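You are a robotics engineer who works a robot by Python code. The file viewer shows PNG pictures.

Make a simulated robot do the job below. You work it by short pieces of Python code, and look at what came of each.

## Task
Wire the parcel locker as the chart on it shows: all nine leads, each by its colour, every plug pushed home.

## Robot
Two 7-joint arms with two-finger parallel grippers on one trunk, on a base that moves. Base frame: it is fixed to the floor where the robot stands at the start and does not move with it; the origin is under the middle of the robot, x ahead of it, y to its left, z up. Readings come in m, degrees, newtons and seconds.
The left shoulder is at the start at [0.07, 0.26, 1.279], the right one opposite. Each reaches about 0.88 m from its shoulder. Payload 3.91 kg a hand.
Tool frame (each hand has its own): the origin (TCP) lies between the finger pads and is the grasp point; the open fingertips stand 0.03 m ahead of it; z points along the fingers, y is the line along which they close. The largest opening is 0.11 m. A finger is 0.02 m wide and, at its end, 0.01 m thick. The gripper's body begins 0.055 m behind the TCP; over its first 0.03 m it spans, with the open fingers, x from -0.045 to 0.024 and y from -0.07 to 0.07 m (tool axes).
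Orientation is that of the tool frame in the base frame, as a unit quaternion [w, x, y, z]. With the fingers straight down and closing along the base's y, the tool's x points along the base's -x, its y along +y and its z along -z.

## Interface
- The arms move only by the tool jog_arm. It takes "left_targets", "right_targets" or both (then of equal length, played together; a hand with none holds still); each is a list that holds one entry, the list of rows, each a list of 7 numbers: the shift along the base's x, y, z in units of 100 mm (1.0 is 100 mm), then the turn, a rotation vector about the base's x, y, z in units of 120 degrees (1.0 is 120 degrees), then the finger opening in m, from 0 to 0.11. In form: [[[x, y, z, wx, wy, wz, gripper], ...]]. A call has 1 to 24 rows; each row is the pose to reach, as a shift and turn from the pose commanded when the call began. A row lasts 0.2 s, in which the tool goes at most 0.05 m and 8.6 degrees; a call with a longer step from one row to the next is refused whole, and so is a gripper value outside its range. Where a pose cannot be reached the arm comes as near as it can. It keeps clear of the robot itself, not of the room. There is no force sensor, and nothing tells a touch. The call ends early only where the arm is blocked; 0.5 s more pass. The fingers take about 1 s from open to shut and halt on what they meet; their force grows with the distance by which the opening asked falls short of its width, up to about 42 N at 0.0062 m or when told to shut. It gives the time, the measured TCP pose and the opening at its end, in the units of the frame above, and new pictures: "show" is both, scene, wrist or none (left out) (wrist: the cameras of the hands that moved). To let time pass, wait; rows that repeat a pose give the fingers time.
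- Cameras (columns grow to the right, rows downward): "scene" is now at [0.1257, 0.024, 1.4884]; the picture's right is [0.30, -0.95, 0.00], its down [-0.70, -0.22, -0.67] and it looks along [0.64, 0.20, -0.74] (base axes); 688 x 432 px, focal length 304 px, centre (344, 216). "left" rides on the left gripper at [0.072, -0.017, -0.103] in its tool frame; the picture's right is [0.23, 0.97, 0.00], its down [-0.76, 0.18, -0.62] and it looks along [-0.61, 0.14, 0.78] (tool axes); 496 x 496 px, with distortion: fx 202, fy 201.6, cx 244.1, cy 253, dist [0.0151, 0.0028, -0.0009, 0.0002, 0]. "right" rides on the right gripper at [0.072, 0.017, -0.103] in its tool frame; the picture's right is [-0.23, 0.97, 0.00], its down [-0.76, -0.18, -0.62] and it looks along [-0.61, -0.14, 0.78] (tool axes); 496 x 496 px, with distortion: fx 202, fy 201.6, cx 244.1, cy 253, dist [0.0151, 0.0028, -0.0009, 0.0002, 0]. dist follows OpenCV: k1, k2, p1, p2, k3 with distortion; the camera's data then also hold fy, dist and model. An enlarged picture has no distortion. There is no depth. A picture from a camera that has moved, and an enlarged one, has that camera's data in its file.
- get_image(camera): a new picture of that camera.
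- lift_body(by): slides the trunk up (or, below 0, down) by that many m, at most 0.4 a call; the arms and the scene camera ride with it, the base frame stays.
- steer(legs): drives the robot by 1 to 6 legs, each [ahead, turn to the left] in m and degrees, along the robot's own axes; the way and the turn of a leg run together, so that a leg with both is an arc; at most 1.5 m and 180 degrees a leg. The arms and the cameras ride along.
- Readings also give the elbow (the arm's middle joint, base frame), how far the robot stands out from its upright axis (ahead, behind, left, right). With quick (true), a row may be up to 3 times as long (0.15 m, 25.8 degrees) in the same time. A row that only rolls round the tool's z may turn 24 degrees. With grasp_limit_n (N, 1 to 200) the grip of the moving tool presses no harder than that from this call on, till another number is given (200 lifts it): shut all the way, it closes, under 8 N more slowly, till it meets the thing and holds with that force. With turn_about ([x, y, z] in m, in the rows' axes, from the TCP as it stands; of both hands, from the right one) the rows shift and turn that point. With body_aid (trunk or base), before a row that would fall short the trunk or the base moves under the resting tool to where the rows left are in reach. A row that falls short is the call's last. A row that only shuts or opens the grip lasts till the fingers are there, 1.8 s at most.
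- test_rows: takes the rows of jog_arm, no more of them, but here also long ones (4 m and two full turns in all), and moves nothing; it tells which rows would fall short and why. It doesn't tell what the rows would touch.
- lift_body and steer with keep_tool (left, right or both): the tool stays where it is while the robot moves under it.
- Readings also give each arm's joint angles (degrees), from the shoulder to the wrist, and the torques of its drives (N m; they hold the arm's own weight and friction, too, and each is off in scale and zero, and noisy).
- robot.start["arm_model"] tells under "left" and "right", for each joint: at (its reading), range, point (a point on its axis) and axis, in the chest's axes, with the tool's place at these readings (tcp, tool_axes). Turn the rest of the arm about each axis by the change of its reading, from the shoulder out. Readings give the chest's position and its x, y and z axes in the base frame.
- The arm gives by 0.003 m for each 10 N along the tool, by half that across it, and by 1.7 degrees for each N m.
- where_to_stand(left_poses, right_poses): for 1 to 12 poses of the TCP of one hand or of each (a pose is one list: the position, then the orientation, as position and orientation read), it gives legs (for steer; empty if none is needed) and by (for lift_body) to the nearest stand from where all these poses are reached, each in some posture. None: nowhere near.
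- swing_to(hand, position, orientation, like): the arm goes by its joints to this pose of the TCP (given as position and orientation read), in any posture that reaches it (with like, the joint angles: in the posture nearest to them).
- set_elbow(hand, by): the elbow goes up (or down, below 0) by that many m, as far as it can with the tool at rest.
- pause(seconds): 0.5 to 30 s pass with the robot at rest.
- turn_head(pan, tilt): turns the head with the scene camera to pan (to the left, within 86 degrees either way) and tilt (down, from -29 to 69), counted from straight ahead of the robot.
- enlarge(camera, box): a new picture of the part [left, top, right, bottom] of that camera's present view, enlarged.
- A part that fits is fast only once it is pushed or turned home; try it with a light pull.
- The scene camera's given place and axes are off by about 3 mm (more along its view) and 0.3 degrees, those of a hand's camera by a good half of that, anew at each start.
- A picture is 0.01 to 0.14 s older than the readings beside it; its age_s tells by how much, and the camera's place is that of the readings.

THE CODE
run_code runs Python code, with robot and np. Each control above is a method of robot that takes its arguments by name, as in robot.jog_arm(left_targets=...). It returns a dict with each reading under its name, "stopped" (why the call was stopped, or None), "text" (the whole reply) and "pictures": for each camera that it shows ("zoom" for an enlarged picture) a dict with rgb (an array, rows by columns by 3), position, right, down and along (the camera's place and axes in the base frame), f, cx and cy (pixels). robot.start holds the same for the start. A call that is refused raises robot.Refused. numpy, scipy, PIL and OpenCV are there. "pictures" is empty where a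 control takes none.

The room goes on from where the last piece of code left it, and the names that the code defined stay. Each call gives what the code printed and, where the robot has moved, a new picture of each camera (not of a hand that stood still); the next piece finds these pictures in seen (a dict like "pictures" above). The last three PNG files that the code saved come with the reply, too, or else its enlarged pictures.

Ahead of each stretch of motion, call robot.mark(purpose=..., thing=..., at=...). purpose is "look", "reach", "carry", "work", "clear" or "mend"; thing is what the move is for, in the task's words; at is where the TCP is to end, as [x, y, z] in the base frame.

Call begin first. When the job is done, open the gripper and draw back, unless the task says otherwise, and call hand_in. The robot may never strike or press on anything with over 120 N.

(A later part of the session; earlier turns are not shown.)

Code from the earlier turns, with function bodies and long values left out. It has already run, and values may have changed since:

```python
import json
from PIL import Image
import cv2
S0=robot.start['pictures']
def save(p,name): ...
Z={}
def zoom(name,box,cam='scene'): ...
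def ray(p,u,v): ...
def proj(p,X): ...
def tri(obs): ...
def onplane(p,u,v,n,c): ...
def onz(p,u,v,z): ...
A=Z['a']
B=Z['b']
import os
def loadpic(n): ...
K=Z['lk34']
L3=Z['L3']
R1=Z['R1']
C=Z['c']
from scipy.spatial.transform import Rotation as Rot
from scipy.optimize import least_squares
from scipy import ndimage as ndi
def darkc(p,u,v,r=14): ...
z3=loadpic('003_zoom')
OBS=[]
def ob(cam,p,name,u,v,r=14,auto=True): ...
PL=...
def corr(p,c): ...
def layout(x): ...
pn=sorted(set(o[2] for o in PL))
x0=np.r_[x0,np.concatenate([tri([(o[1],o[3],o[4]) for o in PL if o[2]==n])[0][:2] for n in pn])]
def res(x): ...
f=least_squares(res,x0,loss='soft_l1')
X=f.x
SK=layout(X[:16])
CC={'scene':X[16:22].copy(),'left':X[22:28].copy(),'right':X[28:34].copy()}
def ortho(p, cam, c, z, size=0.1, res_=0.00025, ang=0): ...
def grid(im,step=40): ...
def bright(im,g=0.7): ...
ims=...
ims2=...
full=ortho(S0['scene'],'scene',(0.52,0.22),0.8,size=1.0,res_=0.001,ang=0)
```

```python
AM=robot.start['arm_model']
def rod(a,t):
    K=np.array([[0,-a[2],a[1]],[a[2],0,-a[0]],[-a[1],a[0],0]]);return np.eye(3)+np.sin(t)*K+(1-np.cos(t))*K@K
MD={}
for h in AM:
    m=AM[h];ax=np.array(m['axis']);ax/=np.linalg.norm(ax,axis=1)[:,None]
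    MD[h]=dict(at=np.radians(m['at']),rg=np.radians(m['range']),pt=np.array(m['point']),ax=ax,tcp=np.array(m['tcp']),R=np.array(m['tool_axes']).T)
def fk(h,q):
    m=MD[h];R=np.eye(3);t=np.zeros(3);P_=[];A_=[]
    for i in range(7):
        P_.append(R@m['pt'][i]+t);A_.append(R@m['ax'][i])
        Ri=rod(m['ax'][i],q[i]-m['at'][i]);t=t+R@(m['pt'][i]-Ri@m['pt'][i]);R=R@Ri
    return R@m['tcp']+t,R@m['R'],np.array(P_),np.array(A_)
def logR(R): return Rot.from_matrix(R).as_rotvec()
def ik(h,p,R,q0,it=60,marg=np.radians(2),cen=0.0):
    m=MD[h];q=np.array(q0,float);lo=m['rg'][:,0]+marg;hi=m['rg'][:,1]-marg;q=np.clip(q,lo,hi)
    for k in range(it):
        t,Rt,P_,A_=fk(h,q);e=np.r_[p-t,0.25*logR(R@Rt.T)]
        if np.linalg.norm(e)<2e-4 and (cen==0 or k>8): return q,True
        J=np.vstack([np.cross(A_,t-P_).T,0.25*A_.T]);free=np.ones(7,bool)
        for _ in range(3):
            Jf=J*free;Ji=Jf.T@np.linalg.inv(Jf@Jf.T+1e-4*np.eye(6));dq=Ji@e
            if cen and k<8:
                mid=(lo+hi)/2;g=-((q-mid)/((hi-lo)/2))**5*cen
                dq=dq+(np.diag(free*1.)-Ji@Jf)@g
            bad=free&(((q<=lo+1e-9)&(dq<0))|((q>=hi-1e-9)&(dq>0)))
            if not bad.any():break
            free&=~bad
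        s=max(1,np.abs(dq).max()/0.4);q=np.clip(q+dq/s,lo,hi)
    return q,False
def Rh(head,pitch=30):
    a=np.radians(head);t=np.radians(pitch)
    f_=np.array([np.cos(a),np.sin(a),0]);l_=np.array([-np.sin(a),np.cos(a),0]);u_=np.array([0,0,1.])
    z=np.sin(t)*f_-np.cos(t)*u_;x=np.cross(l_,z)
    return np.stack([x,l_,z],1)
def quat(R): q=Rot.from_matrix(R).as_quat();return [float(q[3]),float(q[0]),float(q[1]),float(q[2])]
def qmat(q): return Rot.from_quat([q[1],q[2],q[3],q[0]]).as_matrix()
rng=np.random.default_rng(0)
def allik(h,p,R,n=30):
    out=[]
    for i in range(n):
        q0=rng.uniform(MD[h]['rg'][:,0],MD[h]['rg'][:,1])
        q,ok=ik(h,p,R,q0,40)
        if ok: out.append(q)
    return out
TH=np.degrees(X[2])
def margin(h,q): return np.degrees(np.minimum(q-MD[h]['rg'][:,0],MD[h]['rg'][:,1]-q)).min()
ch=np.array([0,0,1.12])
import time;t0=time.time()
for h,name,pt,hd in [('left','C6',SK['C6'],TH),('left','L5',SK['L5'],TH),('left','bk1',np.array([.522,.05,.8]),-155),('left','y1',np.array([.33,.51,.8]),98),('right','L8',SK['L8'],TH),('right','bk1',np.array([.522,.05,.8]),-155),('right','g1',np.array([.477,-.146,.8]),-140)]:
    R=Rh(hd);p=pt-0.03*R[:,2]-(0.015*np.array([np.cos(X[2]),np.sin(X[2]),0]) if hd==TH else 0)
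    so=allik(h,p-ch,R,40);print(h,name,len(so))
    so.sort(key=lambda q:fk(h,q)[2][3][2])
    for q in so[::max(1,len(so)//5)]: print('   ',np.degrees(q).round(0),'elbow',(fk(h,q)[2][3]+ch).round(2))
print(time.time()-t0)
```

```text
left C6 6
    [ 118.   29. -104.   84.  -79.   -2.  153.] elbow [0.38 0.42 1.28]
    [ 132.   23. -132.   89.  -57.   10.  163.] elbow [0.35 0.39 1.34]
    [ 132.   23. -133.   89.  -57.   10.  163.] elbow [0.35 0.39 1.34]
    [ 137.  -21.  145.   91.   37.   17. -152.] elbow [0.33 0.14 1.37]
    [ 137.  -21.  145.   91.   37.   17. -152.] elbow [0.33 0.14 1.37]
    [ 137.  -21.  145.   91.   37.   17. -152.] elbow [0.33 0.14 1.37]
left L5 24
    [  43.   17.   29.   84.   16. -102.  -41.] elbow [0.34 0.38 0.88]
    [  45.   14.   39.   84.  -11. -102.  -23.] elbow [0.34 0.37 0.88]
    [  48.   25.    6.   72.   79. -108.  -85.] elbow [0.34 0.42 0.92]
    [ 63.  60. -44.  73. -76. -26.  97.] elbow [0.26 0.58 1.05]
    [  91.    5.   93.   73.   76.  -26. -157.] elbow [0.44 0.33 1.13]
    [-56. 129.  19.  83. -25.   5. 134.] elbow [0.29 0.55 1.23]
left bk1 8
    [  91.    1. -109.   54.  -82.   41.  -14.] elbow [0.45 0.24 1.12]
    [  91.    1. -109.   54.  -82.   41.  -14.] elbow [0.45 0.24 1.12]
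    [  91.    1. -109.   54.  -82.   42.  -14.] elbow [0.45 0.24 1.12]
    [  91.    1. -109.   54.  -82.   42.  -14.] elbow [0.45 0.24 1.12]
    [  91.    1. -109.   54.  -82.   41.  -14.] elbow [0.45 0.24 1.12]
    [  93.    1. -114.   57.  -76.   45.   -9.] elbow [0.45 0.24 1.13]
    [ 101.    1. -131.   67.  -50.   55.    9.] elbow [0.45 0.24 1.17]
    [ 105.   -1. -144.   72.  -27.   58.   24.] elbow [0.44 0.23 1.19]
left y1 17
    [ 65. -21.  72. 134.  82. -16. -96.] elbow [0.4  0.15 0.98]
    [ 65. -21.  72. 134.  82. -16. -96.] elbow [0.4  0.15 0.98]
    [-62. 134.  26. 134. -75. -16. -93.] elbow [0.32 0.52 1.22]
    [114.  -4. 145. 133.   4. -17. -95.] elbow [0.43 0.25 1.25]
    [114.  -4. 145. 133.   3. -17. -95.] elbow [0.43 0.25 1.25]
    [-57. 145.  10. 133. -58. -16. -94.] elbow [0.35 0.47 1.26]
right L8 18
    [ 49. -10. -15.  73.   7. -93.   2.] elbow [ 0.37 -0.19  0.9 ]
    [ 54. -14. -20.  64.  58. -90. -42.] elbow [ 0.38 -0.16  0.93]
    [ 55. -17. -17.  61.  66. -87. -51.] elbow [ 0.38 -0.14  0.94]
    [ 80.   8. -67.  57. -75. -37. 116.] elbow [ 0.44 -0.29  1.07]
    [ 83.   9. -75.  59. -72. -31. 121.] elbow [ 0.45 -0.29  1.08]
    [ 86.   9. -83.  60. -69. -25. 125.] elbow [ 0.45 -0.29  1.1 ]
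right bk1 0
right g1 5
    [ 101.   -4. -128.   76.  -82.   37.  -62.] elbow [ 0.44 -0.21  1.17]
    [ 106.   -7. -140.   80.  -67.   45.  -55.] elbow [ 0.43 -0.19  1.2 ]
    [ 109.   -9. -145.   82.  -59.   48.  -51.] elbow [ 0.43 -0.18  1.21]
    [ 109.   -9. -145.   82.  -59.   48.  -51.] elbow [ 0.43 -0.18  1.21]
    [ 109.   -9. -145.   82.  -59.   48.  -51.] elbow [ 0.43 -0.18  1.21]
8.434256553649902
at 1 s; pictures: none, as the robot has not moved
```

```python
def bfk(h,Q):
    m=MD[h];N=len(Q);R=np.tile(np.eye(3),(N,1,1));t=np.zeros((N,3));P_=np.zeros((N,7,3));A_=np.zeros((N,7,3))
    for i in range(7):
        a=m['ax'][i];K_=np.array([[0,-a[2],a[1]],[a[2],0,-a[0]],[-a[1],a[0],0]])
        P_[:,i]=R@m['pt'][i]+t;A_[:,i]=R@a
        d=Q[:,i]-m['at'][i];Ri=np.eye(3)+np.sin(d)[:,None,None]*K_+(1-np.cos(d))[:,None,None]*(K_@K_)
        t=t+np.einsum('nij,nj->ni',R,m['pt'][i]-Ri@m['pt'][i]);R=R@Ri
    return R@m['tcp']+t,R@m['R'],P_,A_
def bik(h,p,R,Q,it=40,marg=np.radians(2)):
    m=MD[h];lo=m['rg'][:,0]+marg;hi=m['rg'][:,1]-marg;Q=np.clip(Q,lo,hi);N=len(Q)
    for k in range(it+1):
        t,Rt,P_,A_=bfk(h,Q);e=np.hstack([p-t,0.25*Rot.from_matrix(R@Rt.transpose(0,2,1)).as_rotvec()])
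        if k==it:break
        J=np.concatenate([np.cross(A_,t[:,None]-P_),0.25*A_],2).transpose(0,2,1);free=np.ones((N,7))
        for _ in range(2):
            Jf=J*free[:,None];dq=(Jf.transpose(0,2,1)@np.linalg.solve(Jf@Jf.transpose(0,2,1)+1e-4*np.eye(6),e[...,None]))[...,0]
            free=free*~(((Q<=lo+1e-9)&(dq<0))|((Q>=hi-1e-9)&(dq>0)))
        s=np.maximum(1,np.abs(dq).max(1)/0.5);Q=np.clip(Q+dq/s[:,None],lo,hi)
    return Q,np.linalg.norm(e,axis=1)<5e-4,P_
def sols(h,p,R,n=150):
    Q=rng.uniform(MD[h]['rg'][:,0],MD[h]['rg'][:,1],(n,7));Q,ok,P_=bik(h,p,R,Q,30);return Q[ok],P_[ok]
def bmargin(h,Q): return np.degrees(np.minimum(Q-MD[h]['rg'][:,0],MD[h]['rg'][:,1]-Q)).min(1)
PLG={n:np.r_[X[35+2*i:37+2*i],0.801] for i,n in enumerate(pn)}
PLG['bk1']=np.array([0.520,0.052,0.801]);PLG['bk2']=np.array([0.537,0.015,0.801])
HD=dict(y1=97,y2=95,p1=75,p2=76,w1=30,w2=32,r1=-5,r2=-11,o1=102,o2=102,pk1=115,pk2=122,bl1=-82,bl2=-80,g1=-141,g2=-141,bk1=-156,bk2=-155)
nrm=np.array([np.cos(X[2]),np.sin(X[2]),0])
TASK={n:(PLG[n]-0.03*Rh(HD[n])[:,2],Rh(HD[n])) for n in ['y1','p1','w1','r1','o1','pk1','bl1','g1','g2','bk1','bk2']}
for n in ['L1','L5','L2','L6','C1','C4','C8','IN','OUT','L3','L7','L4','L8']: TASK[n]=(SK[n]-0.015*nrm-0.03*Rh(TH)[:,2],Rh(TH))
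def table(base=(0,0,0),zs=(1.0,1.1,1.2,1.28)):
    Rb=Rot.from_euler('z',base[2],degrees=True).as_matrix()
    for n,(p,R) in TASK.items():
        s=f'{n:4s}'
        for h in('left','right'):
            s+=' | '+h[0]+':'
            for z in zs:
                Q,P_=sols(h,Rb.T@(p-[base[0],base[1],z]),Rb.T@R,100)
                g=P_[:,3,2]+z>0.93
                s+=f' {bmargin(h,Q[g]).max():3.0f}' if g.any() else '   -'
        print(s)
t0=time.time();table();print(time.time()-t0)
```

```text
y1   | l:   6   9  11   9 | r:   -   -   -   -
p1   | l:  13  17  18  23 | r:   -   -   -   -
w1   | l:  15  15  13  41 | r:   -   -   -   -
r1   | l:  27  26  42  45 | r:   -   -   -   -
o1   | l:   3   5   6   8 | r:   -   -   -   -
pk1  | l:   7   5   7   8 | r:   -   -   -   -
bl1  | l:  35  36  36  35 | r:   3   3   -   -
g1   | l:  10   9   5   - | r:   7  11   9   8
g2   | l:   3   -   -   - | r:   4   8   8   6
bk1  | l:  15  19  19  13 | r:   -   -   -   -
bk2  | l:  16  15  12   7 | r:   -   -   -   -
L1   | l:   8  20  22  27 | r:   -   -   -   -
L5   | l:  21  29  34  46 | r:   -   -   -   -
L2   | l:   8  16  20  23 | r:   -   -   -   -
L6   | l:  21  26  31  41 | r:   -   -   -   -
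C1   | l:  11  11  14  18 | r:   -   -   -   -
C4   | l:   6  12  10  10 | r:   -   -   -   -
C8   | l:  15   8   7  11 | r:   -   -   -   -
IN   | l:  10   9   9  17 | r:   -   -   -   -
OUT  | l:  15  18  19  33 | r:   -   -   -   -
L3   | l:   7   9   9  14 | r:   2   5  10  12
L7   | l:   6  11  20  22 | r:  10  12  13  11
L4   | l:   -   -   -   - | r:  17  24  26  23
L8   | l:   -   -   -   - | r:  24  26  30  29
21.983816623687744
at 1 s; pictures: none, as the robot has not moved
```

```python
def fam(h,n,z=1.278,base=(0,0,0),k=7,task=None):
    p,R=task or TASK[n];Rb=Rot.from_euler('z',base[2],degrees=True).as_matrix()
    Q,P_=sols(h,Rb.T@(p-[base[0],base[1],z]),Rb.T@R,500)
    print(h,n,len(Q))
    keep=[]
    for i in np.argsort(-bmargin(h,Q)) if len(Q) else []:
        if all(np.abs(Q[i]-Q[j]).max()>np.radians(40) for j in keep): keep.append(i)
    for i in keep[:k]: print('   ',np.degrees(Q[i]).round(0),'m',bmargin(h,Q[i:i+1]).round(0),'elb',(Rb@P_[i,3]+[base[0],base[1],z]).round(2))
for n in ['bk1','OUT','IN','o1','L6','C8','bl1','y1','L3','w1','r1','C1','C4','L1','L7']: fam('left',n)
```

```text
left bk1 145
    [  77.   -9. -134.   33.  -62.   54.  -15.] m [13.] elb [0.43 0.18 1.17]
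    [  54.  -12.   25.   16.  -72. -105.  -81.] m [10.] elb [0.39 0.2  1.08]
    [  54.  -20.  -10.   19.   71. -109.  153.] m [3.] elb [0.37 0.12 1.09]
left OUT 242
    [ 33.  13.  -5.  80. -48. -79.  59.] m [36.] elb [0.3  0.34 0.98]
    [  78.   34. -102.   79.  -50.  -30.  138.] m [34.] elb [0.39 0.45 1.2 ]
    [ 28.   6.  -2.  84.  -8. -83.  18.] m [29.] elb [0.28 0.3  0.96]
    [ 30.  -1.  -3.  81.  37. -80. -26.] m [22.] elb [0.29 0.25 0.97]
    [ 58.  33. -61.  77. -62. -47. 117.] m [22.] elb [0.36 0.44 1.11]
    [ 38. -14.  14.  76.  64. -68. -67.] m [9.] elb [0.32 0.18 1.01]
    [  96.  -19.  143.   83.   24.  -14. -147.] m [4.] elb [0.43 0.16 1.29]
left IN 199
    [ 39.   2. -16.  88.   0. -98.  24.] m [17.] elb [0.33 0.26 1.  ]
    [  91.   21. -101.   80.  -68.  -25.  156.] m [16.] elb [0.43 0.37 1.28]
    [  41.   -3.   -2.   85.  -45. -100.   54.] m [15.] elb [0.34 0.24 1.01]
    [  43.    4.  -31.   85.   45. -100.   -7.] m [15.] elb [0.35 0.27 1.02]
left o1 156
    [  79.   -3. -138.   43.  -76.   13. -117.] m [8.] elb [0.44 0.22 1.19]
    [  38.    7.  -34.   65.    0. -112.  122.] m [3.] elb [0.32 0.29 1.  ]
left L6 247
    [  76.   50. -102.   79.  -41.  -23.  123.] m [43.] elb [0.33 0.53 1.21]
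    [ 29.  14.  20.  78. -47. -77.  34.] m [37.] elb [0.27 0.36 0.97]
    [ 54.  48. -60.  77. -54. -35. 105.] m [30.] elb [0.3  0.52 1.13]
    [ 28.   5.  23.  83.  -6. -82.  -9.] m [28.] elb [0.27 0.3  0.96]
    [ 33.  -1.  24.  80.  37. -79. -52.] m [22.] elb [0.3  0.27 0.98]
    [ 37.  37. -20.  75. -63. -52.  83.] m [21.] elb [0.28 0.48 1.05]
    [  88.   -8.  125.   79.   41.  -23. -152.] m [15.] elb [0.45 0.24 1.25]
left C8 192
    [ 100.   17. -102.   80.  -73.  -18.  161.] m [11.] elb [0.44 0.34 1.33]
    [  47.   -1.  -18.   89.    0. -107.   25.] m [8.] elb [0.37 0.25 1.04]
    [  52.    5.  -35.   86.   40. -109.    1.] m [6.] elb [0.38 0.27 1.06]
    [  48.   -8.    1.   86.  -43. -109.   50.] m [6.] elb [0.37 0.21 1.05]
left bl1 128
    [ 63.  13. -93.  86. -48. -17.  68.] m [36.] elb [0.4  0.31 1.1 ]
    [  84.    3. -133.   89.  -17.   -7.   91.] m [14.] elb [0.44 0.26 1.22]
    [ 41.   7. -52.  81. -73. -37.  48.] m [11.] elb [0.33 0.28 1.01]
left y1 280
    [ 82. -13. 136. 116.  15. -22. -75.] m [10.] elb [0.44 0.2  1.2 ]
    [  83.   49. -136.  113.  -74.  -32. -102.] m [10.] elb [0.33 0.53 1.22]
    [ -11.   30.    2.  116.   -0. -110.  100.] m [5.] elb [0.04 0.45 0.95]
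    [  -5.   46.  -26.  115.   41. -112.   87.] m [3.] elb [0.07 0.52 1.  ]
    [  -6.   13.   24.  115.  -42. -112.  113.] m [3.] elb [0.06 0.36 0.91]
    [ 33. -20.  58. 112.  81. -35. -57.] m [3.] elb [0.28 0.15 0.98]
left L3 198
    [  54.   -9.  -28.   74.    1. -101.   36.] m [14.] elb [0.39 0.19 1.08]
    [  57.   -8.  -40.   70.   41. -102.    6.] m [13.] elb [0.39 0.18 1.1 ]
    [  55.  -11.  -15.   70.  -41. -102.   67.] m [12.] elb [0.39 0.18 1.09]
    [  98.   -1. -103.   60.  -73.  -15.  160.] m [11.] elb [0.44 0.22 1.33]
    [  63.  -14.  -45.   55.   81. -101.  -29.] m [3.] elb [0.4  0.15 1.13]
left w1 217
    [ 18.  25.   7.  83. -39. -72.  61.] m [43.] elb [0.21 0.42 0.96]
    [ 59.  54. -84.  82. -46. -38. 134.] m [38.] elb [0.28 0.55 1.15]
    [ 17.  14.  14.  86.  -7. -77.  21.] m [37.] elb [0.21 0.36 0.94]
    [ 37.  49. -43.  80. -53. -50. 115.] m [31.] elb [0.25 0.53 1.08]
    [ 22.   5.  18.  84.  30. -75. -20.] m [28.] elb [0.24 0.3  0.94]
    [  81.   49. -124.   83.  -35.  -29.  152.] m [20.] elb [0.33 0.53 1.22]
    [ 33.  -6.  36.  81.  52. -64. -60.] m [17.] elb [0.3  0.24 0.97]
left r1 228
    [ 66.  46. -95.  79. -35. -23. 107.] m [49.] elb [0.33 0.51 1.16]
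    [ 45.  43. -54.  77. -48. -34.  87.] m [36.] elb [0.29 0.5  1.08]
    [ 25.  12.  15.  77. -49. -69.  28.] m [35.] elb [0.25 0.35 0.96]
    [ 25.  -1.  27.  81. -17. -77. -14.] m [22.] elb [0.25 0.27 0.95]
    [ 29.  -8.  30.  81.  20. -77. -54.] m [15.] elb [0.28 0.22 0.96]
    [  82.  -12.  124.   78.   44.  -29. -161.] m [11.] elb [0.44 0.21 1.21]
    [  86.   38. -137.   81.  -17.  -15.  128.] m [10.] elb [0.38 0.48 1.24]
left C1 178
    [ 118.   35. -120.   93.  -63.   -5.  155.] m [17.] elb [0.36 0.46 1.42]
    [ 127.  -18.  141.   96.   37.    4. -159.] m [5.] elb [0.38 0.16 1.48]
    [-63. 144.  62.  93. -64.  -6. 155.] m [3.] elb [0.36 0.46 1.41]
left C4 67
    [ 109.   16. -105.   80.  -74.   -9.  162.] m [10.] elb [0.42 0.34 1.39]
left L1 338
    [ 106.   64. -112.   80.  -57.   -5.  115.] m [27.] elb [0.26 0.59 1.32]
    [-50. 131.  13.  84. -24.   8. 136.] m [16.] elb [0.29 0.54 1.42]
    [ 80.  64. -68.  75. -72. -17. 104.] m [12.] elb [0.26 0.59 1.26]
    [  46.   16.   33.   85.    1. -106.  -30.] m [9.] elb [0.35 0.38 1.05]
    [  97.    6.   96.   75.   75.  -20. -160.] m [9.] elb [0.44 0.33 1.32]
    [  52.   13.   49.   82.  -43. -107.   -2.] m [8.] elb [0.37 0.37 1.07]
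    [  46.   23.   16.   82.   43. -107.  -56.] m [8.] elb [0.34 0.41 1.06]
left L7 202
    [ 61.  -1. -61.  47. -51. -58. 110.] m [22.] elb [0.41 0.23 1.11]
    [ 48.  -3. -40.  56. -23. -74.  69.] m [20.] elb [0.37 0.22 1.05]
    [  76.   -4. -101.   45.  -56.  -28.  144.] m [19.] elb [0.43 0.21 1.18]
    [ 43.  -9. -34.  57.  15. -75.  28.] m [14.] elb [0.34 0.18 1.02]
    [ 43. -21. -18.  49.  47. -64. -12.] m [2.] elb [0.33 0.12 1.04]
at 1 s; pictures: none, as the robot has not moved
```

```python
def follow(h,Q,path,marg=np.radians(1),sub=3):
    m=MD[h];lo=m['rg'][:,0]+marg;hi=m['rg'][:,1]-marg;N=len(Q);worst=np.full(N,999.);traj=[];elb=[]
    for p,R in path:
        for k in range(sub):
            t,Rt,P_,A_=bfk(h,Q);e=np.hstack([p-t,0.25*Rot.from_matrix(R@Rt.transpose(0,2,1)).as_rotvec()])
            J=np.concatenate([np.cross(A_,t[:,None]-P_),0.25*A_],2).transpose(0,2,1)
            Ji=J.transpose(0,2,1)@np.linalg.inv(J@J.transpose(0,2,1)+2e-5*np.eye(6))
            dq=(Ji@e[...,None])[...,0]
            if k==0:
                g=np.exp(-(Q-lo)/0.15)-np.exp(-(hi-Q)/0.15)
                nsp=((np.eye(7)-Ji@J)@g[...,None])[...,0]*1.5
                dq=dq+nsp/np.maximum(1,np.abs(nsp).max(1)/0.15)[:,None]
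            Q=np.clip(Q+dq/np.maximum(1,np.abs(dq).max(1)/0.4)[:,None],lo,hi)
        t,Rt,P_,A_=bfk(h,Q);e=np.hstack([p-t,0.25*Rot.from_matrix(R@Rt.transpose(0,2,1)).as_rotvec()])
        mm=np.where(np.linalg.norm(e,axis=1)<2e-3,bmargin(h,Q),-1);worst=np.minimum(worst,mm);traj.append(Q);elb.append(P_[:,3])
    return worst,np.array(traj),np.array(elb)
def carrypath(n,s,N=20):
    p0=PLG[n];p1=SK[s]-0.015*nrm;out=[]
    for u in np.linspace(0,1,N):
        R=Rh(HD[n]+(TH-HD[n])*u);p=p0+(p1-p0)*u+np.array([0,0,0.06])*np.sin(np.pi*u)-nrm*0.04*np.sin(np.pi*u)
        out.append((p-0.03*R[:,2],R))
    return out
JOBS=[('bk2','OUT'),('bk1','IN'),('o1','L6'),('o2','C6'),('pk1','L8'),('pk2','C8'),('bl1','L2'),('bl2','C5'),('y1','L3'),('y2','C7'),('w1','L5'),('w2','C1'),('p1','L7'),('p2','C3'),('r1','L1'),('r2','C2'),('g1','C4'),('g2','L4')]
def evalstand(base,z,hands=('left','right')):
    Rb=Rot.from_euler('z',base[2],degrees=True).as_matrix();o=np.array([base[0],base[1],z]);out={}
    for n,s in JOBS:
        path=[(Rb.T@(p-o),Rb.T@R) for p,R in carrypath(n,s)]
        for h in hands:
            sh=MD[h]['pt'][1]
            if max(np.linalg.norm(p-0.19*R[:,2]-sh) for p,R in path)>0.72: out[n,s,h]=-1;continue
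            Q,P_=sols(h,*path[0],60)
            if len(Q)==0: out[n,s,h]=-1;continue
            w,tr,el=follow(h,Q,path);w=np.where(el[:,:,2].min(0)+z>0.93,w,-1);out[n,s,h]=w.max()
    return out
def showstand(base,z):
    o=evalstand(base,z)
    print(base,z,' '.join(f"{n}>{s}:{o[n,s,'left']:.0f}/{o[n,s,'right']:.0f}" for n,s in JOBS),'MIN',round(min(max(o[n,s,'left'],o[n,s,'right']) for n,s in JOBS)))
t0=time.time()
for b,z in [((0,0,0),1.278),((0,0,0),1.36),((0.08,0,0),1.32),((0.08,0.15,9),1.278),((0.08,0.15,9),1.36),((0.12,0.15,9),1.32)]: showstand(b,z)
print(time.time()-t0)
```

```text
(0, 0, 0) 1.278 bk2>OUT:-1/-1 bk1>IN:14/-1 o1>L6:-1/-1 o2>C6:-1/-1 pk1>L8:-1/-1 pk2>C8:-1/-1 bl1>L2:23/-1 bl2>C5:19/-1 y1>L3:-1/-1 y2>C7:-1/-1 w1>L5:30/-1 w2>C1:6/-1 p1>L7:6/-1 p2>C3:-1/-1 r1>L1:25/-1 r2>C2:13/-1 g1>C4:-1/-1 g2>L4:-1/-1 MIN -1
(0, 0, 0) 1.36 bk2>OUT:-1/-1 bk1>IN:1/-1 o1>L6:12/-1 o2>C6:-1/-1 pk1>L8:-1/-1 pk2>C8:-1/-1 bl1>L2:28/-1 bl2>C5:24/-1 y1>L3:-1/-1 y2>C7:-1/-1 w1>L5:43/-1 w2>C1:13/-1 p1>L7:18/-1 p2>C3:-1/-1 r1>L1:34/-1 r2>C2:16/-1 g1>C4:-1/-1 g2>L4:-1/-1 MIN -1
(0.08, 0, 0) 1.32 bk2>OUT:19/-1 bk1>IN:1/-1 o1>L6:-1/-1 o2>C6:-1/-1 pk1>L8:-1/-1 pk2>C8:-1/-1 bl1>L2:9/-1 bl2>C5:8/-1 y1>L3:-1/-1 y2>C7:-1/-1 w1>L5:32/-1 w2>C1:-1/-1 p1>L7:9/-1 p2>C3:-1/-1 r1>L1:27/-1 r2>C2:-1/-1 g1>C4:-1/-1 g2>L4:-1/-1 MIN -1
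(0.08, 0.15, 9) 1.278 bk2>OUT:-1/-1 bk1>IN:-1/-1 o1>L6:-1/-1 o2>C6:-1/-1 pk1>L8:-1/25 pk2>C8:-1/-1 bl1>L2:3/-1 bl2>C5:-1/1 y1>L3:-1/-1 y2>C7:1/-1 w1>L5:1/-1 w2>C1:1/-1 p1>L7:-1/-1 p2>C3:3/-1 r1>L1:14/-1 r2>C2:-1/-1 g1>C4:-1/-1 g2>L4:-1/-1 MIN -1
(0.08, 0.15, 9) 1.36 bk2>OUT:-1/-1 bk1>IN:-1/-1 o1>L6:4/-1 o2>C6:-1/2 pk1>L8:-1/31 pk2>C8:-1/1 bl1>L2:4/-1 bl2>C5:1/-1 y1>L3:-1/-1 y2>C7:1/-1 w1>L5:29/-1 w2>C1:1/-1 p1>L7:-1/-1 p2>C3:3/-1 r1>L1:24/-1 r2>C2:2/2 g1>C4:-1/-1 g2>L4:-1/-1 MIN -1
(0.12, 0.15, 9) 1.32 bk2>OUT:-1/-1 bk1>IN:-1/2 o1>L6:-1/-1 o2>C6:-1/-1 pk1>L8:-1/23 pk2>C8:-1/-1 bl1>L2:-1/-1 bl2>C5:-1/-1 y1>L3:-1/-1 y2>C7:1/-1 w1>L5:18/-1 w2>C1:4/-1 p1>L7:-1/-1 p2>C3:1/-1 r1>L1:11/-1 r2>C2:-1/-1 g1>C4:-1/4 g2>L4:-1/-1 MIN -1
32.96331000328064
at 1 s; pictures: none, as the robot has not moved
```

```python
def tpose(n,pitch=30):
    if n in SK: R=Rh(TH,pitch);return SK[n]-0.015*nrm-0.03*R[:,2],R
    R=Rh(HD[n],pitch);return PLG[n]-0.03*R[:,2],R
def edown(h,p,R,n=30):
    Q=np.radians([35,10,0,75,0,-90,0])+rng.normal(size=(n,7))*np.radians([15,15,35,15,35,10,70])
    Q,ok,P_=bik(h,p,R,Q,22);ok&=(Q[:,5]<np.radians(-45));return Q[ok],P_[ok]
NAMES=['bk1','bk2','o1','o2','pk1','pk2','y1','y2','p1','w1','r2','bl1','bl2','g1','g2','OUT','IN','L1','L5','L2','C1','C4','C5','C8','L3','L7','L4','L8']
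def row(base,z,pitch=30):
    Rb=Rot.from_euler('z',base[2],degrees=True).as_matrix();o=np.array([base[0],base[1],z])
    for h in('left','right'):
        s=f'{str(base):18s}{z:5.2f} {pitch} {h[0]} '
        for n in NAMES:
            p,R=tpose(n,pitch);p=Rb.T@(p-o);R=Rb.T@R
            if np.linalg.norm(p-0.19*R[:,2]-MD[h]['pt'][1])>0.72: s+='   .';continue
            Q,P_=edown(h,p,R);s+=f'{bmargin(h,Q).max():4.0f}' if len(Q) else '   -'
        print(s)
print(' '*29+''.join(f'{n:>4s}' for n in NAMES))
t0=time.time()
for b in [(0,0,0),(0.08,0,0),(0.06,0.12,9),(0.12,0.15,9)]:
    for z in (1.3,1.42):
        row(b,z,35)
print(time.time()-t0)
```

```text
bk1 bk2  o1  o2 pk1 pk2  y1  y2  p1  w1  r2 bl1 bl2  g1  g2 OUT  IN  L1  L5  L2  C1  C4  C5  C8  L3  L7  L4  L8
(0, 0, 0)          1.30 35 l   11   6  12   -   -   -   7   8  28  51  39   8   5   -   -  44  24  15  43  13   3   6  13  14  18  23   3   -
(0, 0, 0)          1.30 35 r    .   .   .   -   -   -   .   .   .   .   .   -   -   2   3   .   -   .   .   .   .   -   .   -  11  14  17  28
(0, 0, 0)          1.42 35 l    .   .   -  24  20  18  26  29  49   -  25  13  18   .   .  48  40  36  40  30  20  21  33  32  23   -   -   .
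(0, 0, 0)          1.42 35 r    .   .   .   .   .   .   .   .   .   .   .   7  14   -   -   .   -   .   .   .   .   -   .   -  15   -  32   -
(0.08, 0, 0)       1.30 35 l    -   -   -   -   -   -   9   9  29  46  27   9   8   -   -  33  15   5  32   4   -   -   4   4   7  29   7   9
(0.08, 0, 0)       1.30 35 r    -   -   -   -   -   -   .   .   .   .   .   -   -   -   -   .   -   .   .   .   -   -   -   -  12  22  13  37
(0.08, 0, 0)       1.42 35 l   12   -  22  17   7   3  27  28  49  65  27  14  21   -   .  60  36  22  44  23  12  11  24  22  23  26   9   -
(0.08, 0, 0)       1.42 35 r    .   .   .   .   .   -   .   .   .   .   .  12   8  12  14   .   -   .   .   .   -   2   .   5  20  16  24  31
(0.06, 0.12, 9)    1.30 35 l    -   .   6   2   -   -   -   -  14  41  47   8  11   .   .  34  17   8  36   8   -   5   9  13   -   -   .   .
(0.06, 0.12, 9)    1.30 35 r    -   -  10   5   -   -   -   -   -   -   -   -   -   -   -  15  20   .   .   -   5   -   6   9   9  40   8  38
(0.06, 0.12, 9)    1.42 35 l    .   .   .   -  10   9  13  15  35  51  20   -   2   .   .  32  22  22  44  25  16  14  26  16   -   .   .   .
(0.06, 0.12, 9)    1.42 35 r   14  14   9  12   8  15   -   -   .   .   .   9   7   -   4   7  29   .   .   -   8  16  10  24  27  45  22  45
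(0.12, 0.15, 9)    1.30 35 l    -   -   -   -   -   -   -   -  10  35  44   9   9   -   .  32  14   -  26   -   -   -   -   5   -   -   -   .
(0.12, 0.15, 9)    1.30 35 r    -   -   -   -   2   2   2   3   -   -   9   -   -   -   -  20  12   -   .   -   -   -   6   -   -  36   -  25
(0.12, 0.15, 9)    1.42 35 l    .   .   -   7   9   5  10  11  28  52  38   -   4   .   .  36  22  22  55  22   9  11  20  17   -   -   .   .
(0.12, 0.15, 9)    1.42 35 r    6   5  16  18  16   8   -   -   .   .   -   7   6   -   -  19  32   .   .   -  12   9  16  20  22  53  22  58
17.9312584400177
at 1 s; pictures: none, as the robot has not moved
```

```python
NAMES=['bk1','bk2','o1','o2','pk1','pk2','y1','bl1','bl2','g1','g2','OUT','IN','L1','C1','C2','C3','C4','C8','L3','L7','L4','L8']
print(' '*29+''.join(f'{n:>4s}' for n in NAMES))
for b,z,pi in [((0.08,0,0),1.39,30),((0.08,0,0),1.425,30),((0.08,0,0),1.39,35),((0.08,0,-10),1.41,30),((0.08,0,12),1.425,30),((0.06,0,0),1.39,30)]: row(b,z,pi)
```

```text
bk1 bk2  o1  o2 pk1 pk2  y1 bl1 bl2  g1  g2 OUT  IN  L1  C1  C2  C3  C4  C8  L3  L7  L4  L8
(0.08, 0, 0)       1.39 30 l   11  10  14   9   3   -  25  26  19   -   -  47  25  14   -   2   2   3  13  16  27   7   -
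(0.08, 0, 0)       1.39 30 r    -   -   .   -   -   -   .   7   4   -   -   .   -   .   -   -   -   -   -  11  15  18  31
(0.08, 0, 0)       1.43 30 l   14   9  24  19  10   6  32  21  24   -   -  43  33  20   7   7   8   8  19  21  25   7   -
(0.08, 0, 0)       1.43 30 r    .   .   .   .   .   -   .  14  10   9  15   .   -   .   -   -   -   -   2  15  12  20  30
(0.08, 0, 0)       1.39 35 l   12  10  15   7   -   -  22  23  22   -   -  55  30  18   7   7   7   7  17  19  29   9   -
(0.08, 0, 0)       1.39 35 r    .   .   .   -   -   -   .   5   -   -   5   .   -   .   -   -   -   -   4  16  18  20  37
(0.08, 0, -10)     1.41 30 l    9  16  13  10   5   2  34  26  41  10   3  53  25  13   -   -   -   -  13  14  39  18  15
(0.08, 0, -10)     1.41 30 r    .   .   .   .   .   .   .   9  12  10  11   .   -   .   .   -   -   -   -   5   -  16  15
(0.08, 0, 12)      1.43 30 l    -   .  16  21  18  11  29  14  20   .   .  42  29  27  13  13  14  14  19  11   4   -   .
(0.08, 0, 12)      1.43 30 r    4  10   -   -   -   2   .   9   7   2   3   .  14   .   -   -   6  12  14  22  29  22  45
(0.06, 0, 0)       1.39 30 l   13  10  21  11   4   -  24  28  30   -   -  48  28  16   4   4   4   5  15  18  25   6   -
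(0.06, 0, 0)       1.39 30 r    .   .   .   .   -   -   .   9   5   -   5   .   -   .   .   -   -   -   -  14  13  18  31
at 1 s; pictures: none, as the robot has not moved
```

```python
def best_down(h,p,R,ch,yaw=0,n=120):
    Rb=Rot.from_euler('z',yaw,degrees=True).as_matrix()
    Q,P_=edown(h,Rb.T@(p-ch),Rb.T@R,n)
    if not len(Q): return None
    m=MD[h];mid=m['rg'].mean(1);half=(m['rg'][:,1]-m['rg'][:,0])/2
    c=(np.exp(-(Q-m['rg'][:,0])/0.25)+np.exp(-(m['rg'][:,1]-Q)/0.25)).sum(1)
    return Q[np.argmin(c)]
ch=np.array([0,0,1.423])
for h,p,R in [('left',np.array([0.42,0.16,1.03]),Rh(-90,30)),('right',np.array([0.38,-0.34,1.10]),Rh(25,35))]:
    q=best_down(h,p,R,ch);print(h,np.degrees(q).round(0))
    q0=np.radians(robot.start[h+'_joint angles'])
    Q=q0+np.linspace(0,1,9)[:,None]*(q-q0);t,Rt,P_,A_=bfk(h,Q)
    print(np.hstack([t+ch,P_[:,3]+ch,P_[:,5]+ch]).round(2))
```

```text
Traceback (most recent call last):
  File "code17", line 11, in <module>
    q=best_down(h,p,R,ch);print(h,np.degrees(q).round(0))
                                  ~~~~~~~~~~^^^
TypeError: loop of ufunc does not support argument 0 of type NoneType which has no callable degrees method
at 1 s; pictures: none, as the robot has not moved
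```

```python
for h,p,R in [('left',np.array([0.44,0.10,0.95]),Rh(-100,30)),('left',np.array([0.44,0.10,0.95]),Rh(-130,30)),('left',np.array([0.44,0.16,0.97]),Rh(-60,30)),('right',np.array([0.38,-0.34,1.04]),Rh(25,35))]:
    q=best_down(h,p,R,ch)
    if q is None: print(h,None);continue
    print(h,np.degrees(q).round(0))
    q0=np.radians(robot.start[h+'_joint angles'])
    Q=q0+np.linspace(0,1,9)[:,None]*(q-q0);t,Rt,P_,A_=bfk(h,Q)
    print(np.hstack([t+ch,P_[:,3]+ch,P_[:,5]+ch]).round(2))
for n in ['bk1','bk2']:
    for dz in (0,0.05,0.1):
        p,R=tpose(n);q=best_down('left',p+[0,0,dz],R,np.array([0.07,0,1.423]));print(n,dz,None if q is None else np.degrees(q).round(0))
```

```text
left None
left None
left [   4.  -14.   -1.  112.   51. -106. -108.]
[[0.5  0.42 1.46 0.25 0.45 1.7  0.5  0.42 1.65]
 [0.53 0.52 1.41 0.19 0.55 1.63 0.46 0.54 1.58]
 [0.56 0.59 1.35 0.14 0.62 1.53 0.43 0.61 1.49]
 [0.56 0.65 1.3  0.09 0.64 1.4  0.4  0.64 1.38]
 [0.55 0.68 1.22 0.07 0.61 1.28 0.38 0.62 1.28]
 [0.51 0.66 1.12 0.06 0.54 1.16 0.37 0.56 1.19]
 [0.48 0.57 1.01 0.07 0.43 1.08 0.38 0.47 1.14]
 [0.45 0.39 0.94 0.1  0.3  1.05 0.39 0.36 1.12]
 [0.44 0.16 0.97 0.12 0.17 1.06 0.39 0.24 1.13]]
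right None
bk1 0 [  36.  -11.    6.   27.  -43.  -88. -109.]
bk1 0.05 [ 42. -10.   9.  22. -76. -90. -78.]
bk1 0.1 None
bk2 0 [  40.  -16.    5.   18.  -13.  -84. -132.]
bk2 0.05 [ 41. -14.   9.  25. -54. -92. -94.]
bk2 0.1 [  45.  -16.   22.   23.  -80. -104.  -71.]
at 1 s; pictures: none, as the robot has not moved
```

```python
def brod(a,d):
    K_=np.array([[0,-a[2],a[1]],[a[2],0,-a[0]],[-a[1],a[0],0]]);d=np.asarray(d)[...,None,None]
    return np.eye(3)+np.sin(d)*K_+(1-np.cos(d))*(K_@K_)
def rotp(a,p,d,Xp):
    v=Xp-p;d=np.asarray(d)[...,None];return p+v*np.cos(d)+np.cross(a,v)*np.sin(d)+a*(v@a)[...,None]*(1-np.cos(d))
wrap=lambda x:(x+np.pi)%(2*np.pi)-np.pi
def manifold(h,p,R,step=4):
    m=MD[h];a=m['ax'];P_=m['pt'];at=m['at'];rg=m['rg'];S=P_[1]
    St=m['tcp']+m['R']@(R.T@(S-p))
    g6=np.radians(np.arange(-116,117,step));g7=np.radians(np.arange(-172,173,step))
    c=(S-P_[3])@a[3];Lr=np.linalg.norm(S-P_[3])
    def ev(q6,q7,sg):
        S5=rotp(a[5],P_[5],q6-at[5],rotp(a[6],P_[6],q7-at[6],np.broadcast_to(St,q7.shape+(3,))))
        v=S5-P_[4];va=(v@a[4])[...,None]*a[4];vp=v-va
        A_=vp@a[3];B_=np.cross(a[4],vp)@a[3];C_=c-(P_[4]-P_[3]+va)@a[3]
        d=np.arctan2(B_,A_)+sg*np.arccos(np.clip(C_/np.hypot(A_,B_),-1,1))
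        q5=wrap(at[4]+d);S4=rotp(a[4],P_[4],d,S5)
        return np.linalg.norm(S4-P_[3],axis=-1)-Lr,q5,S4
    out=[]
    Q6,Q7=np.meshgrid(g6,g7,indexing='ij')
    for sg in(1,-1):
        g,q5,_=ev(Q6,Q7,sg);okk=np.abs(q5)<np.radians(100)
        l6=[];l7=[]
        k=(g[:-1]*g[1:]<0)&okk[:-1]&okk[1:];w=g[:-1][k]/(g[:-1][k]-g[1:][k]);l6.append(Q6[:-1][k]+w*np.radians(step));l7.append(Q7[:-1][k])
        k=(g[:,:-1]*g[:,1:]<0)&okk[:,:-1]&okk[:,1:];w=g[:,:-1][k]/(g[:,:-1][k]-g[:,1:][k]);l6.append(Q6[:,:-1][k]);l7.append(Q7[:,:-1][k]+w*np.radians(step))
        q6=np.concatenate(l6);q7=np.concatenate(l7)
        if not len(q6):continue
        g,q5,S4=ev(q6,q7,sg)
        u=S4-P_[3];u=u-(u@a[3])[:,None]*a[3];v=S-P_[3];v=v-(v@a[3])*a[3]
        d4=np.arctan2(np.cross(u,v)@a[3],u@v);q4=at[3]+d4
        R47=brod(a[3],d4)@brod(a[4],q5-at[4])@brod(a[5],q6-at[5])@brod(a[6],q7-at[6])
        R13=R@m['R'].T@R47.transpose(0,2,1)
        t3=R13@a[2]
        A_=a[0]@a[2]-(a[0]@a[1])*(a[1]@a[2]);B_=a[0]@np.cross(a[1],a[2]);C_=t3@a[0]-(a[0]@a[1])*(a[1]@a[2])
        for s2 in(1,-1):
            d2=np.arctan2(B_,A_)+s2*np.arccos(np.clip(C_/np.hypot(A_,B_),-1,1))
            w3=brod(a[1],d2)@a[2];w3p=w3-(w3@a[0])[:,None]*a[0];tp=t3-(t3@a[0])[:,None]*a[0]
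            d1=np.arctan2(np.cross(w3p,tp)@a[0],(w3p*tp).sum(1))
            R3=(brod(a[0],d1)@brod(a[1],d2)).transpose(0,2,1)@R13
            x=R3@a[1];d3=np.arctan2(np.cross(a[1],x)@a[2],x@a[1])
            Q=np.stack([wrap(at[0]+d1-0.9)+0.9,wrap(at[1]+d2-1)+1,wrap(at[2]+d3),wrap(q4),q5,q6,q7],1)
            out.append(Q[(np.abs(g)<2e-3)&(Q>rg[:,0]).all(1)&(Q<rg[:,1]).all(1)])
    return np.concatenate(out) if out else np.zeros((0,7))
t0=time.time();p,R=tpose('OUT');Q=manifold('left',p-[0,0,1.278],R);print(len(Q),time.time()-t0)
t,Rt,_,_=bfk('left',Q);print(np.abs(t-(p-[0,0,1.278])).max(),np.abs(Rt-R).max())
def dp(h,path,ch,yaw=0,q0=None,jump=22,zel=0.95):
    Rb=Rot.from_euler('z',yaw,degrees=True).as_matrix();Qs=[];back=[];val=None
    for i,(p,R) in enumerate(path):
        Q=manifold(h,Rb.T@(p-ch),Rb.T@R)
        if len(Q):
            el=bfk(h,Q)[2][:,3];sgn=1 if h=='left' else -1
            Q=Q[(el[:,2]+ch[2]>zel)&((el[:,0]>0.2)|(sgn*el[:,1]>0.25))]
        if not len(Q): return -1,i,None
        mg=bmargin(h,Q)
        if i==0:
            val=mg.copy();cost=np.zeros(len(Q))
            if q0 is not None: val[np.abs(Q-q0).max(1)>np.radians(jump)]=-1
        else:
            D=np.abs(Q[:,None]-Qs[-1][None]);ok=(D.max(2)<np.radians(jump))&(val[None]>=0)
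            v=np.where(ok,np.minimum(val[None],mg[:,None]),-1);cc=cost[None]+(D**2).sum(2)+np.exp(-mg/10)[:,None]*0.2
            j=np.argmax(np.minimum(v,15)-0.01*cc*ok,1);r_=np.arange(len(Q));val=v[r_,j];cost=cc[r_,j];back.append(j)
        if val.max()<0: return -1,i,None
        Qs.append(Q)
    j=np.argmax(np.minimum(val,15)-0.01*cost);v=val[j];tr=[Qs[-1][j]]
    for i in range(len(path)-2,-1,-1): j=back[i][j];tr.append(Qs[i][j])
    return v,len(path),np.array(tr[::-1])
sm=lambda u:(lambda x:x*x*(3-2*x))(np.clip(u,0,1))
def jobpath(n,s,pitch=30,N=26,lift=0.05):
    p0=PLG[n];p1=SK[s]-0.015*nrm;out=[]
    for dz in(0,lift/2): R=Rh(HD[n],pitch);out.append((p0+[0,0,dz]-0.03*R[:,2],R))
    a=p0+[0,0,lift];b=p1-0.04*nrm
    for u in np.linspace(0,1,N):
        R=Rh(HD[n]+(TH-HD[n])*u,pitch);p=a+(b-a)*u;p[2]=a[2]+(b[2]-a[2])*u**2
        out.append((p-0.03*R[:,2],R))
    out.append((p1-0.03*R[:,2],R));return out
def st2(base,z,pitch=30):
    s=f'{base} {z} '
    for n,k in JOBS:
        pa=jobpath(n,k,pitch);s+=f'{n}>{k}:'
        for h in('left','right'):
            v,i,tr=dp(h,pa,np.array([base[0],base[1],z]),base[2]);s+=(f'{v:.0f}'+('d' if tr[-1][5]<-0.8 else 'u') if v>=0 else '-')+('/' if h=='left' else ' ')
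    print(s)
t0=time.time()
for b,z in[((0,0,0),1.278),((0,0,0),1.35),((0.07,0,0),1.35),((0.07,0,0),1.423),((0.06,0.12,9),1.423)]: st2(b,z)
print(time.time()-t0)
```

```text
88 0.021589279174804688
9.325298317530706e-05 1.3105667856505576e-08
(0, 0, 0) 1.278 bk2>OUT:-/- bk1>IN:8u/- o1>L6:-/- o2>C6:-/- pk1>L8:-/- pk2>C8:-/- bl1>L2:23u/- bl2>C5:13u/- y1>L3:-/- y2>C7:-/- w1>L5:29u/- w2>C1:11u/- p1>L7:12d/- p2>C3:-/- r1>L1:21u/- r2>C2:7u/- g1>C4:-/- g2>L4:-/- 
(0, 0, 0) 1.35 bk2>OUT:-/- bk1>IN:4d/- o1>L6:9d/- o2>C6:1d/- pk1>L8:-/- pk2>C8:-/- bl1>L2:25u/- bl2>C5:17u/- y1>L3:6d/- y2>C7:9d/- w1>L5:41d/- w2>C1:12u/- p1>L7:18d/- p2>C3:1d/- r1>L1:29u/- r2>C2:8u/- g1>C4:-/- g2>L4:-/- 
(0.07, 0, 0) 1.35 bk2>OUT:14d/- bk1>IN:-/- o1>L6:-/- o2>C6:-/- pk1>L8:-/- pk2>C8:-/- bl1>L2:23u/- bl2>C5:5u/- y1>L3:2d/- y2>C7:4d/- w1>L5:34u/- w2>C1:-/- p1>L7:21d/- p2>C3:-/- r1>L1:28u/- r2>C2:-/- g1>C4:-/- g2>L4:-/- 
(0.07, 0, 0) 1.423 bk2>OUT:8d/- bk1>IN:4d/- o1>L6:12d/- o2>C6:7d/- pk1>L8:-/- pk2>C8:-/- bl1>L2:33u/- bl2>C5:16u/- y1>L3:14d/- y2>C7:16d/- w1>L5:53u/- w2>C1:5u/- p1>L7:23d/- p2>C3:4d/- r1>L1:34u/- r2>C2:4d/- g1>C4:-/- g2>L4:-/- 
(0.06, 0.12, 9) 1.423 bk2>OUT:-/3d bk1>IN:-/6d o1>L6:-/- o2>C6:5d/13d pk1>L8:-/20u pk2>C8:1d/18d bl1>L2:1u/- bl2>C5:6d/2d y1>L3:-/- y2>C7:10d/- w1>L5:46u/- w2>C1:8d/- p1>L7:-/- p2>C3:9d/- r1>L1:24u/- r2>C2:8d/- g1>C4:-/0u g2>L4:-/- 
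41.72626185417175
at 1 s; pictures: none, as the robot has not moved
```

```python
print(os.cpu_count())
def quickjob(h,n,k,base,z,pitch=30):
    pa=jobpath(n,k,pitch,N=max(8,int(abs(HD[n]-TH)/9)+4));ch=np.array([base[0],base[1],z]);Rb=Rot.from_euler('z',base[2],degrees=True).as_matrix()
    if max(np.linalg.norm(Rb.T@(p-0.19*R[:,2]-ch)-MD[h]['pt'][1]) for p,R in pa)>0.715: return -1,''
    for i in(-1,-2,2,0):
        if len(manifold(h,Rb.T@(pa[i][0]-ch),Rb.T@pa[i][1],6))==0: return -1,''
    v,i,tr=dp(h,pa,ch,base[2],jump=28)
    return v,('' if v<0 else 'd' if tr[-1][5]<-0.8 else 'u')
RES={}
def st3(base,z):
    s=f'{str(base):18s}{z:5.2f} '
    for n,k in JOBS:
        r_=[(quickjob(h,n,k,base,z),h) for h in('left','right')];RES[base,z,n]=r_
        (v,f_),h=max(r_);s+=f'{v:4.0f}{h[0].upper()}{f_}' if v>=0 else '     -'
    print(s)
print(' '*24+''.join(f'{k:>6s}' for n,k in JOBS))
t0=time.time()
for xy in[(0,0),(0.06,0)]:
    for yw in(-15,15,30):
        for z in(1.33,1.423): st3((*xy,yw),z)
print(time.time()-t0)
```

```text
2
                           OUT    IN    L6    C6    L8    C8    L2    C5    L3    C7    L5    C1    L7    C3    L1    C2    C4    L4
(0, 0, -15)        1.33   23Lu   1Lu   4Lu     -     -     -   9Lu   9Lu   1Ld   3Lu  36Lu   6Lu  21Ld   4Lu  40Lu   7Lu     -  12Ld
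(0, 0, -15)        1.42   15Ld  14Lu  14Lu   8Ld     -     -  22Lu  20Lu  16Ld  17Ld  40Lu  13Lu  28Ld   5Ld  17Ld   9Lu   4Ld     -
(0, 0, 15)         1.33      -   2Rd     -  11Ld   8Ru  12Rd  14Lu  17Lu     -   6Ld  32Lu  19Lu     -   9Ld  36Lu  18Lu     -     -
(0, 0, 15)         1.42      -     -     -     -     -  12Ld   3Lu  12Lu     -  17Ld     -     -     -  18Lu     -     -     -     -
(0, 0, 30)         1.33      -     -     -  11Rd  32Ru     -     -     -     -     -     -     -     -     -     -     -     -     -
(0, 0, 30)         1.42      -  14Rd     -  22Rd  25Ru  18Rd     -     -     -     -     -     -     -     -     -     -     -   1Ru
(0.06, 0, -15)     1.33   29Ld     -   1Ld     -   3Lu   3Lu     -     -     -     -  31Lu     -  18Ld     -  25Lu     -     -     -
(0.06, 0, -15)     1.42   23Ld  15Ld   7Lu   4Ld     -     -  17Lu  12Lu  11Ld  13Ld  43Lu   1Lu  30Ld     -  20Lu   1Lu     -   9Ld
(0.06, 0, 15)      1.33      -     -   5Ld   3Rd  14Ru   8Rd  17Lu  16Lu   3Ld   5Ld  36Lu  13Lu   5Ld   0Ld  29Lu   8Lu   4Ru     -
(0.06, 0, 15)      1.42      -     -     -  14Ld   1Ru   7Rd  15Lu  17Lu   7Ld  18Ld  33Lu  17Lu     -  13Ld  38Lu  14Lu   4Ru     -
(0.06, 0, 30)      1.33      -   7Ru     -   4Rd  32Rd     -   2Lu   7Lu     -   2Ld  24Ld  22Lu     -   6Lu  24Lu  16Lu   6Ru     -
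(0.06, 0, 30)      1.42      -     -     -  16Rd  29Rd  13Rd     -   4Ru     -  10Ld     -     -     -  10Lu     -     -   8Ru     -
46.3061203956604
at 1 s; pictures: none, as the robot has not moved
```

```python
print(' '*24+''.join(f'{k:>6s}' for n,k in JOBS))
t0=time.time()
for xy in[(0.02,0.12),(0.08,0.10)]:
    for yw in(-10,5,20):
        for z in(1.33,1.423): st3((*xy,yw),z)
print(time.time()-t0)
```

```text
OUT    IN    L6    C6    L8    C8    L2    C5    L3    C7    L5    C1    L7    C3    L1    C2    C4    L4
(0.02, 0.12, -10)  1.33    0Ld     -     -   0Lu     -   6Lu   4Lu     -     -     -  25Ld     -   9Ld   5Lu   9Lu     -     -     -
(0.02, 0.12, -10)  1.42      -     -  15Ld   6Ld     -   4Lu  16Lu  15Ld   7Ld  12Ld  47Lu   3Ld     -   4Lu  34Lu   3Ld   2Rd     -
(0.02, 0.12, 5)    1.33    0Rd     -   7Ld   8Ru  16Ru   8Ru  10Lu   7Ld     -     -  31Ld     -     -   2Lu  30Lu     -     -     -
(0.02, 0.12, 5)    1.42      -     -     -     -   6Ru  12Ru     -   6Ld     -  10Ld  45Lu  10Ld     -  12Ld  34Lu  11Ld     -   1Rd
(0.02, 0.12, 20)   1.33      -     -     -   6Rd  39Ru     -     -   4Ru   4Ru   5Rd  33Ld  12Lu     -     -  25Lu  11Lu     -   1Ru
(0.02, 0.12, 20)   1.42      -     -     -  19Rd  33Ru  16Rd   3Rd   3Rd     -   5Ld  26Lu  16Lu     -   4Ld     -   9Lu     -   2Ru
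(0.08, 0.1, -10)   1.33    7Ld     -     -     -     -   8Lu     -     -     -     -  16Lu     -   8Ld     -   7Lu     -     -     -
(0.08, 0.1, -10)   1.42    5Ld  16Ld   4Ld   4Lu     -   8Lu  12Lu  12Ld   5Ld  10Ld  46Lu     -  23Ld   6Lu  27Lu     -     -   2Rd
(0.08, 0.1, 5)     1.33      -     -     -   4Rd  19Ru   3Lu   4Lu     -     -     -  18Lu     -   7Ld   5Lu  24Lu     -   4Ru     -
(0.08, 0.1, 5)     1.42      -   4Rd  14Ld   8Ld  11Ru  15Rd  13Lu  15Ld   8Ld  11Ld  49Lu   4Ld     -   5Ld  36Lu   4Ld   2Ru     -
(0.08, 0.1, 20)    1.33    3Ru   7Ru   1Ld   0Rd  32Ru     -   1Lu   4Lu     -     -  29Ld   3Lu     -   2Ld  26Lu   1Lu   5Ru     -
(0.08, 0.1, 20)    1.42      -   4Ru     -  14Rd  34Ru  13Rd   0Rd   5Ru     -  11Ld  39Lu  11Ld     -   7Ld  30Lu  12Ld   7Ru     -
36.95967936515808
at 1 s; pictures: none, as the robot has not moved
```

```python
ST=dict(robot.start)
def upd(r):
    for k,v in r.items():
        if k not in('pictures','text'): ST[k]=v
    if r.get('stopped'): print('STOPPED:',r['stopped'])
    return r
def pose(h): return np.array(ST[h+'_position'],float),qmat(ST[h+'_orientation'])
def chest():
    ax=np.array(ST['chest axes']);return np.array(ST['chest position'],float),np.degrees(np.arctan2(ax[0][1],ax[0][0]))
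def jq(h): return np.radians(ST[h+'_joint angles'])
def hp(R):
    y=R[:,1];hd=np.degrees(np.arctan2(-y[0],y[1]));f_=np.array([np.cos(np.radians(hd)),np.sin(np.radians(hd)),0])
    return np.array([hd,np.degrees(np.arctan2(R[:,2]@f_,-R[2,2])),np.degrees(np.arcsin(y[2]))])
def status(h):
    p,R=pose(h);print(h,'tcp',p,'tip',p+0.03*R[:,2],'head/pitch/roll',hp(R).round(2),'w',ST[h+'_gripper_width'],'q',ST[h+'_joint angles'],'chest',chest()[0],round(chest()[1],2),'t',ST['time_s'])
def dense(wps,n=30,smooth=0):
    P_=[];Qs=[];G=[]
    for (p0,R0,g0),(p1,R1,g1) in zip(wps[:-1],wps[1:]):
        rv=logR(R1@R0.T);k=max(2,int(max(np.linalg.norm(p1-p0)/0.002,np.degrees(np.linalg.norm(rv))/0.4)))
        u=np.arange(k)/k;P_+=list(p0+u[:,None]*(p1-p0));Qs+=list(Rot.from_rotvec(u[:,None]*rv).as_matrix()@R0);G+=list(g0+u*(g1-g0))
    P_.append(wps[-1][0]);Qs.append(wps[-1][1]);G.append(wps[-1][2])
    return np.array(P_),np.array(Qs),np.array(G)
def timed(wps,v=0.042,w=8.0,ease=True):
    P_,Rs,G=dense(wps)
    ds=np.maximum(np.linalg.norm(np.diff(P_,axis=0),axis=1)/v,np.degrees(Rot.from_matrix(Rs[1:]@Rs[:-1].transpose(0,2,1)).magnitude())/w)+1e-9
    s=np.r_[0,np.cumsum(ds)];T=s[-1]
    if ease:
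        n=1
        while True:
            wt=np.minimum(1,np.minimum((np.arange(n)+1)/2.0,(n-np.arange(n))/2.6))
            if wt.sum()>=T:break
            n+=1
    else: wt=np.ones(max(1,int(np.ceil(T-1e-6))))
    ss=np.cumsum(wt)/wt.sum()*T;out=[]
    for x in ss:
        i=min(max(np.searchsorted(s,x),1),len(s)-1);u=np.clip((x-s[i-1])/(s[i]-s[i-1]),0,1)
        out.append((P_[i-1]+u*(P_[i]-P_[i-1]),Rot.from_rotvec(u*logR(Rs[i]@Rs[i-1].T)).as_matrix()@Rs[i-1],G[i-1]+u*(G[i]-G[i-1])))
    return out
def torows(seq,p0,R0): return [[*map(float,(p-p0)*10),*map(float,np.degrees(logR(R@R0.T))/120),float(np.clip(g,0,0.11))] for p,R,g in seq]
GR={'left':0.11,'right':0.11}
def play(h,seq,show='none',**kw):
    p0,R0=pose(h);nch=int(np.ceil(len(seq)/24));sz=int(np.ceil(len(seq)/nch))
    for i in range(0,len(seq),sz):
        part=seq[i:i+sz];r=upd(robot.jog_arm(**{h+'_targets':[torows(part,p0,R0)]},show=show if i+sz>=len(seq) else 'none',**kw))
        p0,R0=part[-1][:2];GR[h]=part[-1][2]
        extra=[l for l in r['text'].split('\n') if not any(l.startswith(k) for k in('time_s','left_','right_','trunk travel','robot x','stands out','chest','head pan','at '))]
        if extra: print('NOTE',extra)
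        if r.get('stopped') or np.linalg.norm(pose(h)[0]-p0)>0.012: print('off by',pose(h)[0]-p0);break
    return r
def test(h,seq):
    p0,R0=pose(h);k=int(np.ceil(len(seq)/24));s_=seq[::-1][::k][::-1]
    r=robot.test_rows(**{h+'_targets':[torows(s_,p0,R0)]});return r['text']
def here(h): p,R=pose(h);return (p,R,GR[h])
def tipat(pt,hd,pitch=30,g=0.03): R=Rh(hd,pitch);return (np.array(pt,float)-0.03*R[:,2],R,g)
ch=np.array([0.06,-0.006,1.423]);yw=-12
for n,k in[('bk2','OUT'),('bk1','OUT'),('bk1','IN'),('bk2','IN')]:
    v,i,tr=dp('left',jobpath(n,k),ch,yw);print(n,k,v);
    if v>0: print(np.degrees(tr[[0,2,8,14,20,-1]]).round(0))
```

```text
bk2 OUT 17.975891721220098
[[  63.    4. -129.   40.  -45.   39.   -4.]
 [  69.   10. -124.   56.  -48.   32.    0.]
 [  60.   34. -103.   74.  -43.   12.   24.]
 [  45.   48.  -85.   87.  -33.   -7.   48.]
 [  30.   53.  -69.   94.  -25.  -28.   72.]
 [  22.   45.  -44.   85.  -32.  -51.   96.]]
bk1 OUT 28.913776282517276
[[  61.   11. -118.   48.  -53.   28.  -12.]
 [  67.   17. -116.   63.  -54.   24.   -5.]
 [  57.   38.  -98.   77.  -45.   10.   20.]
 [  40.   51.  -78.   88.  -36.   -7.   44.]
 [  24.   53.  -60.   95.  -27.  -28.   68.]
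 [  19.   43.  -39.   85.  -32.  -52.   92.]]
bk1 IN 15.283670753397896
[[  61.   11. -118.   48.  -53.   28.  -12.]
 [  67.   17. -116.   63.  -54.   24.   -5.]
 [  56.   36.  -93.   76.  -49.    7.   20.]
 [  35.   44.  -60.   90.  -49.  -16.   44.]
 [  16.   37.  -27.  101.  -56.  -46.   68.]
 [  17.   14.   -0.   98.  -51.  -86.   72.]]
bk2 IN 15.343876084171288
[[  62.    3. -126.   37.  -49.   38.   -8.]
 [  68.   10. -119.   54.  -53.   29.   -4.]
 [  56.   31.  -90.   72.  -52.    7.   20.]
 [  35.   41.  -58.   88.  -51.  -18.   44.]
 [  17.   35.  -28.  100.  -57.  -48.   68.]
 [  17.   14.   -0.   98.  -51.  -86.   72.]]
at 1 s; pictures: none, as the robot has not moved
```

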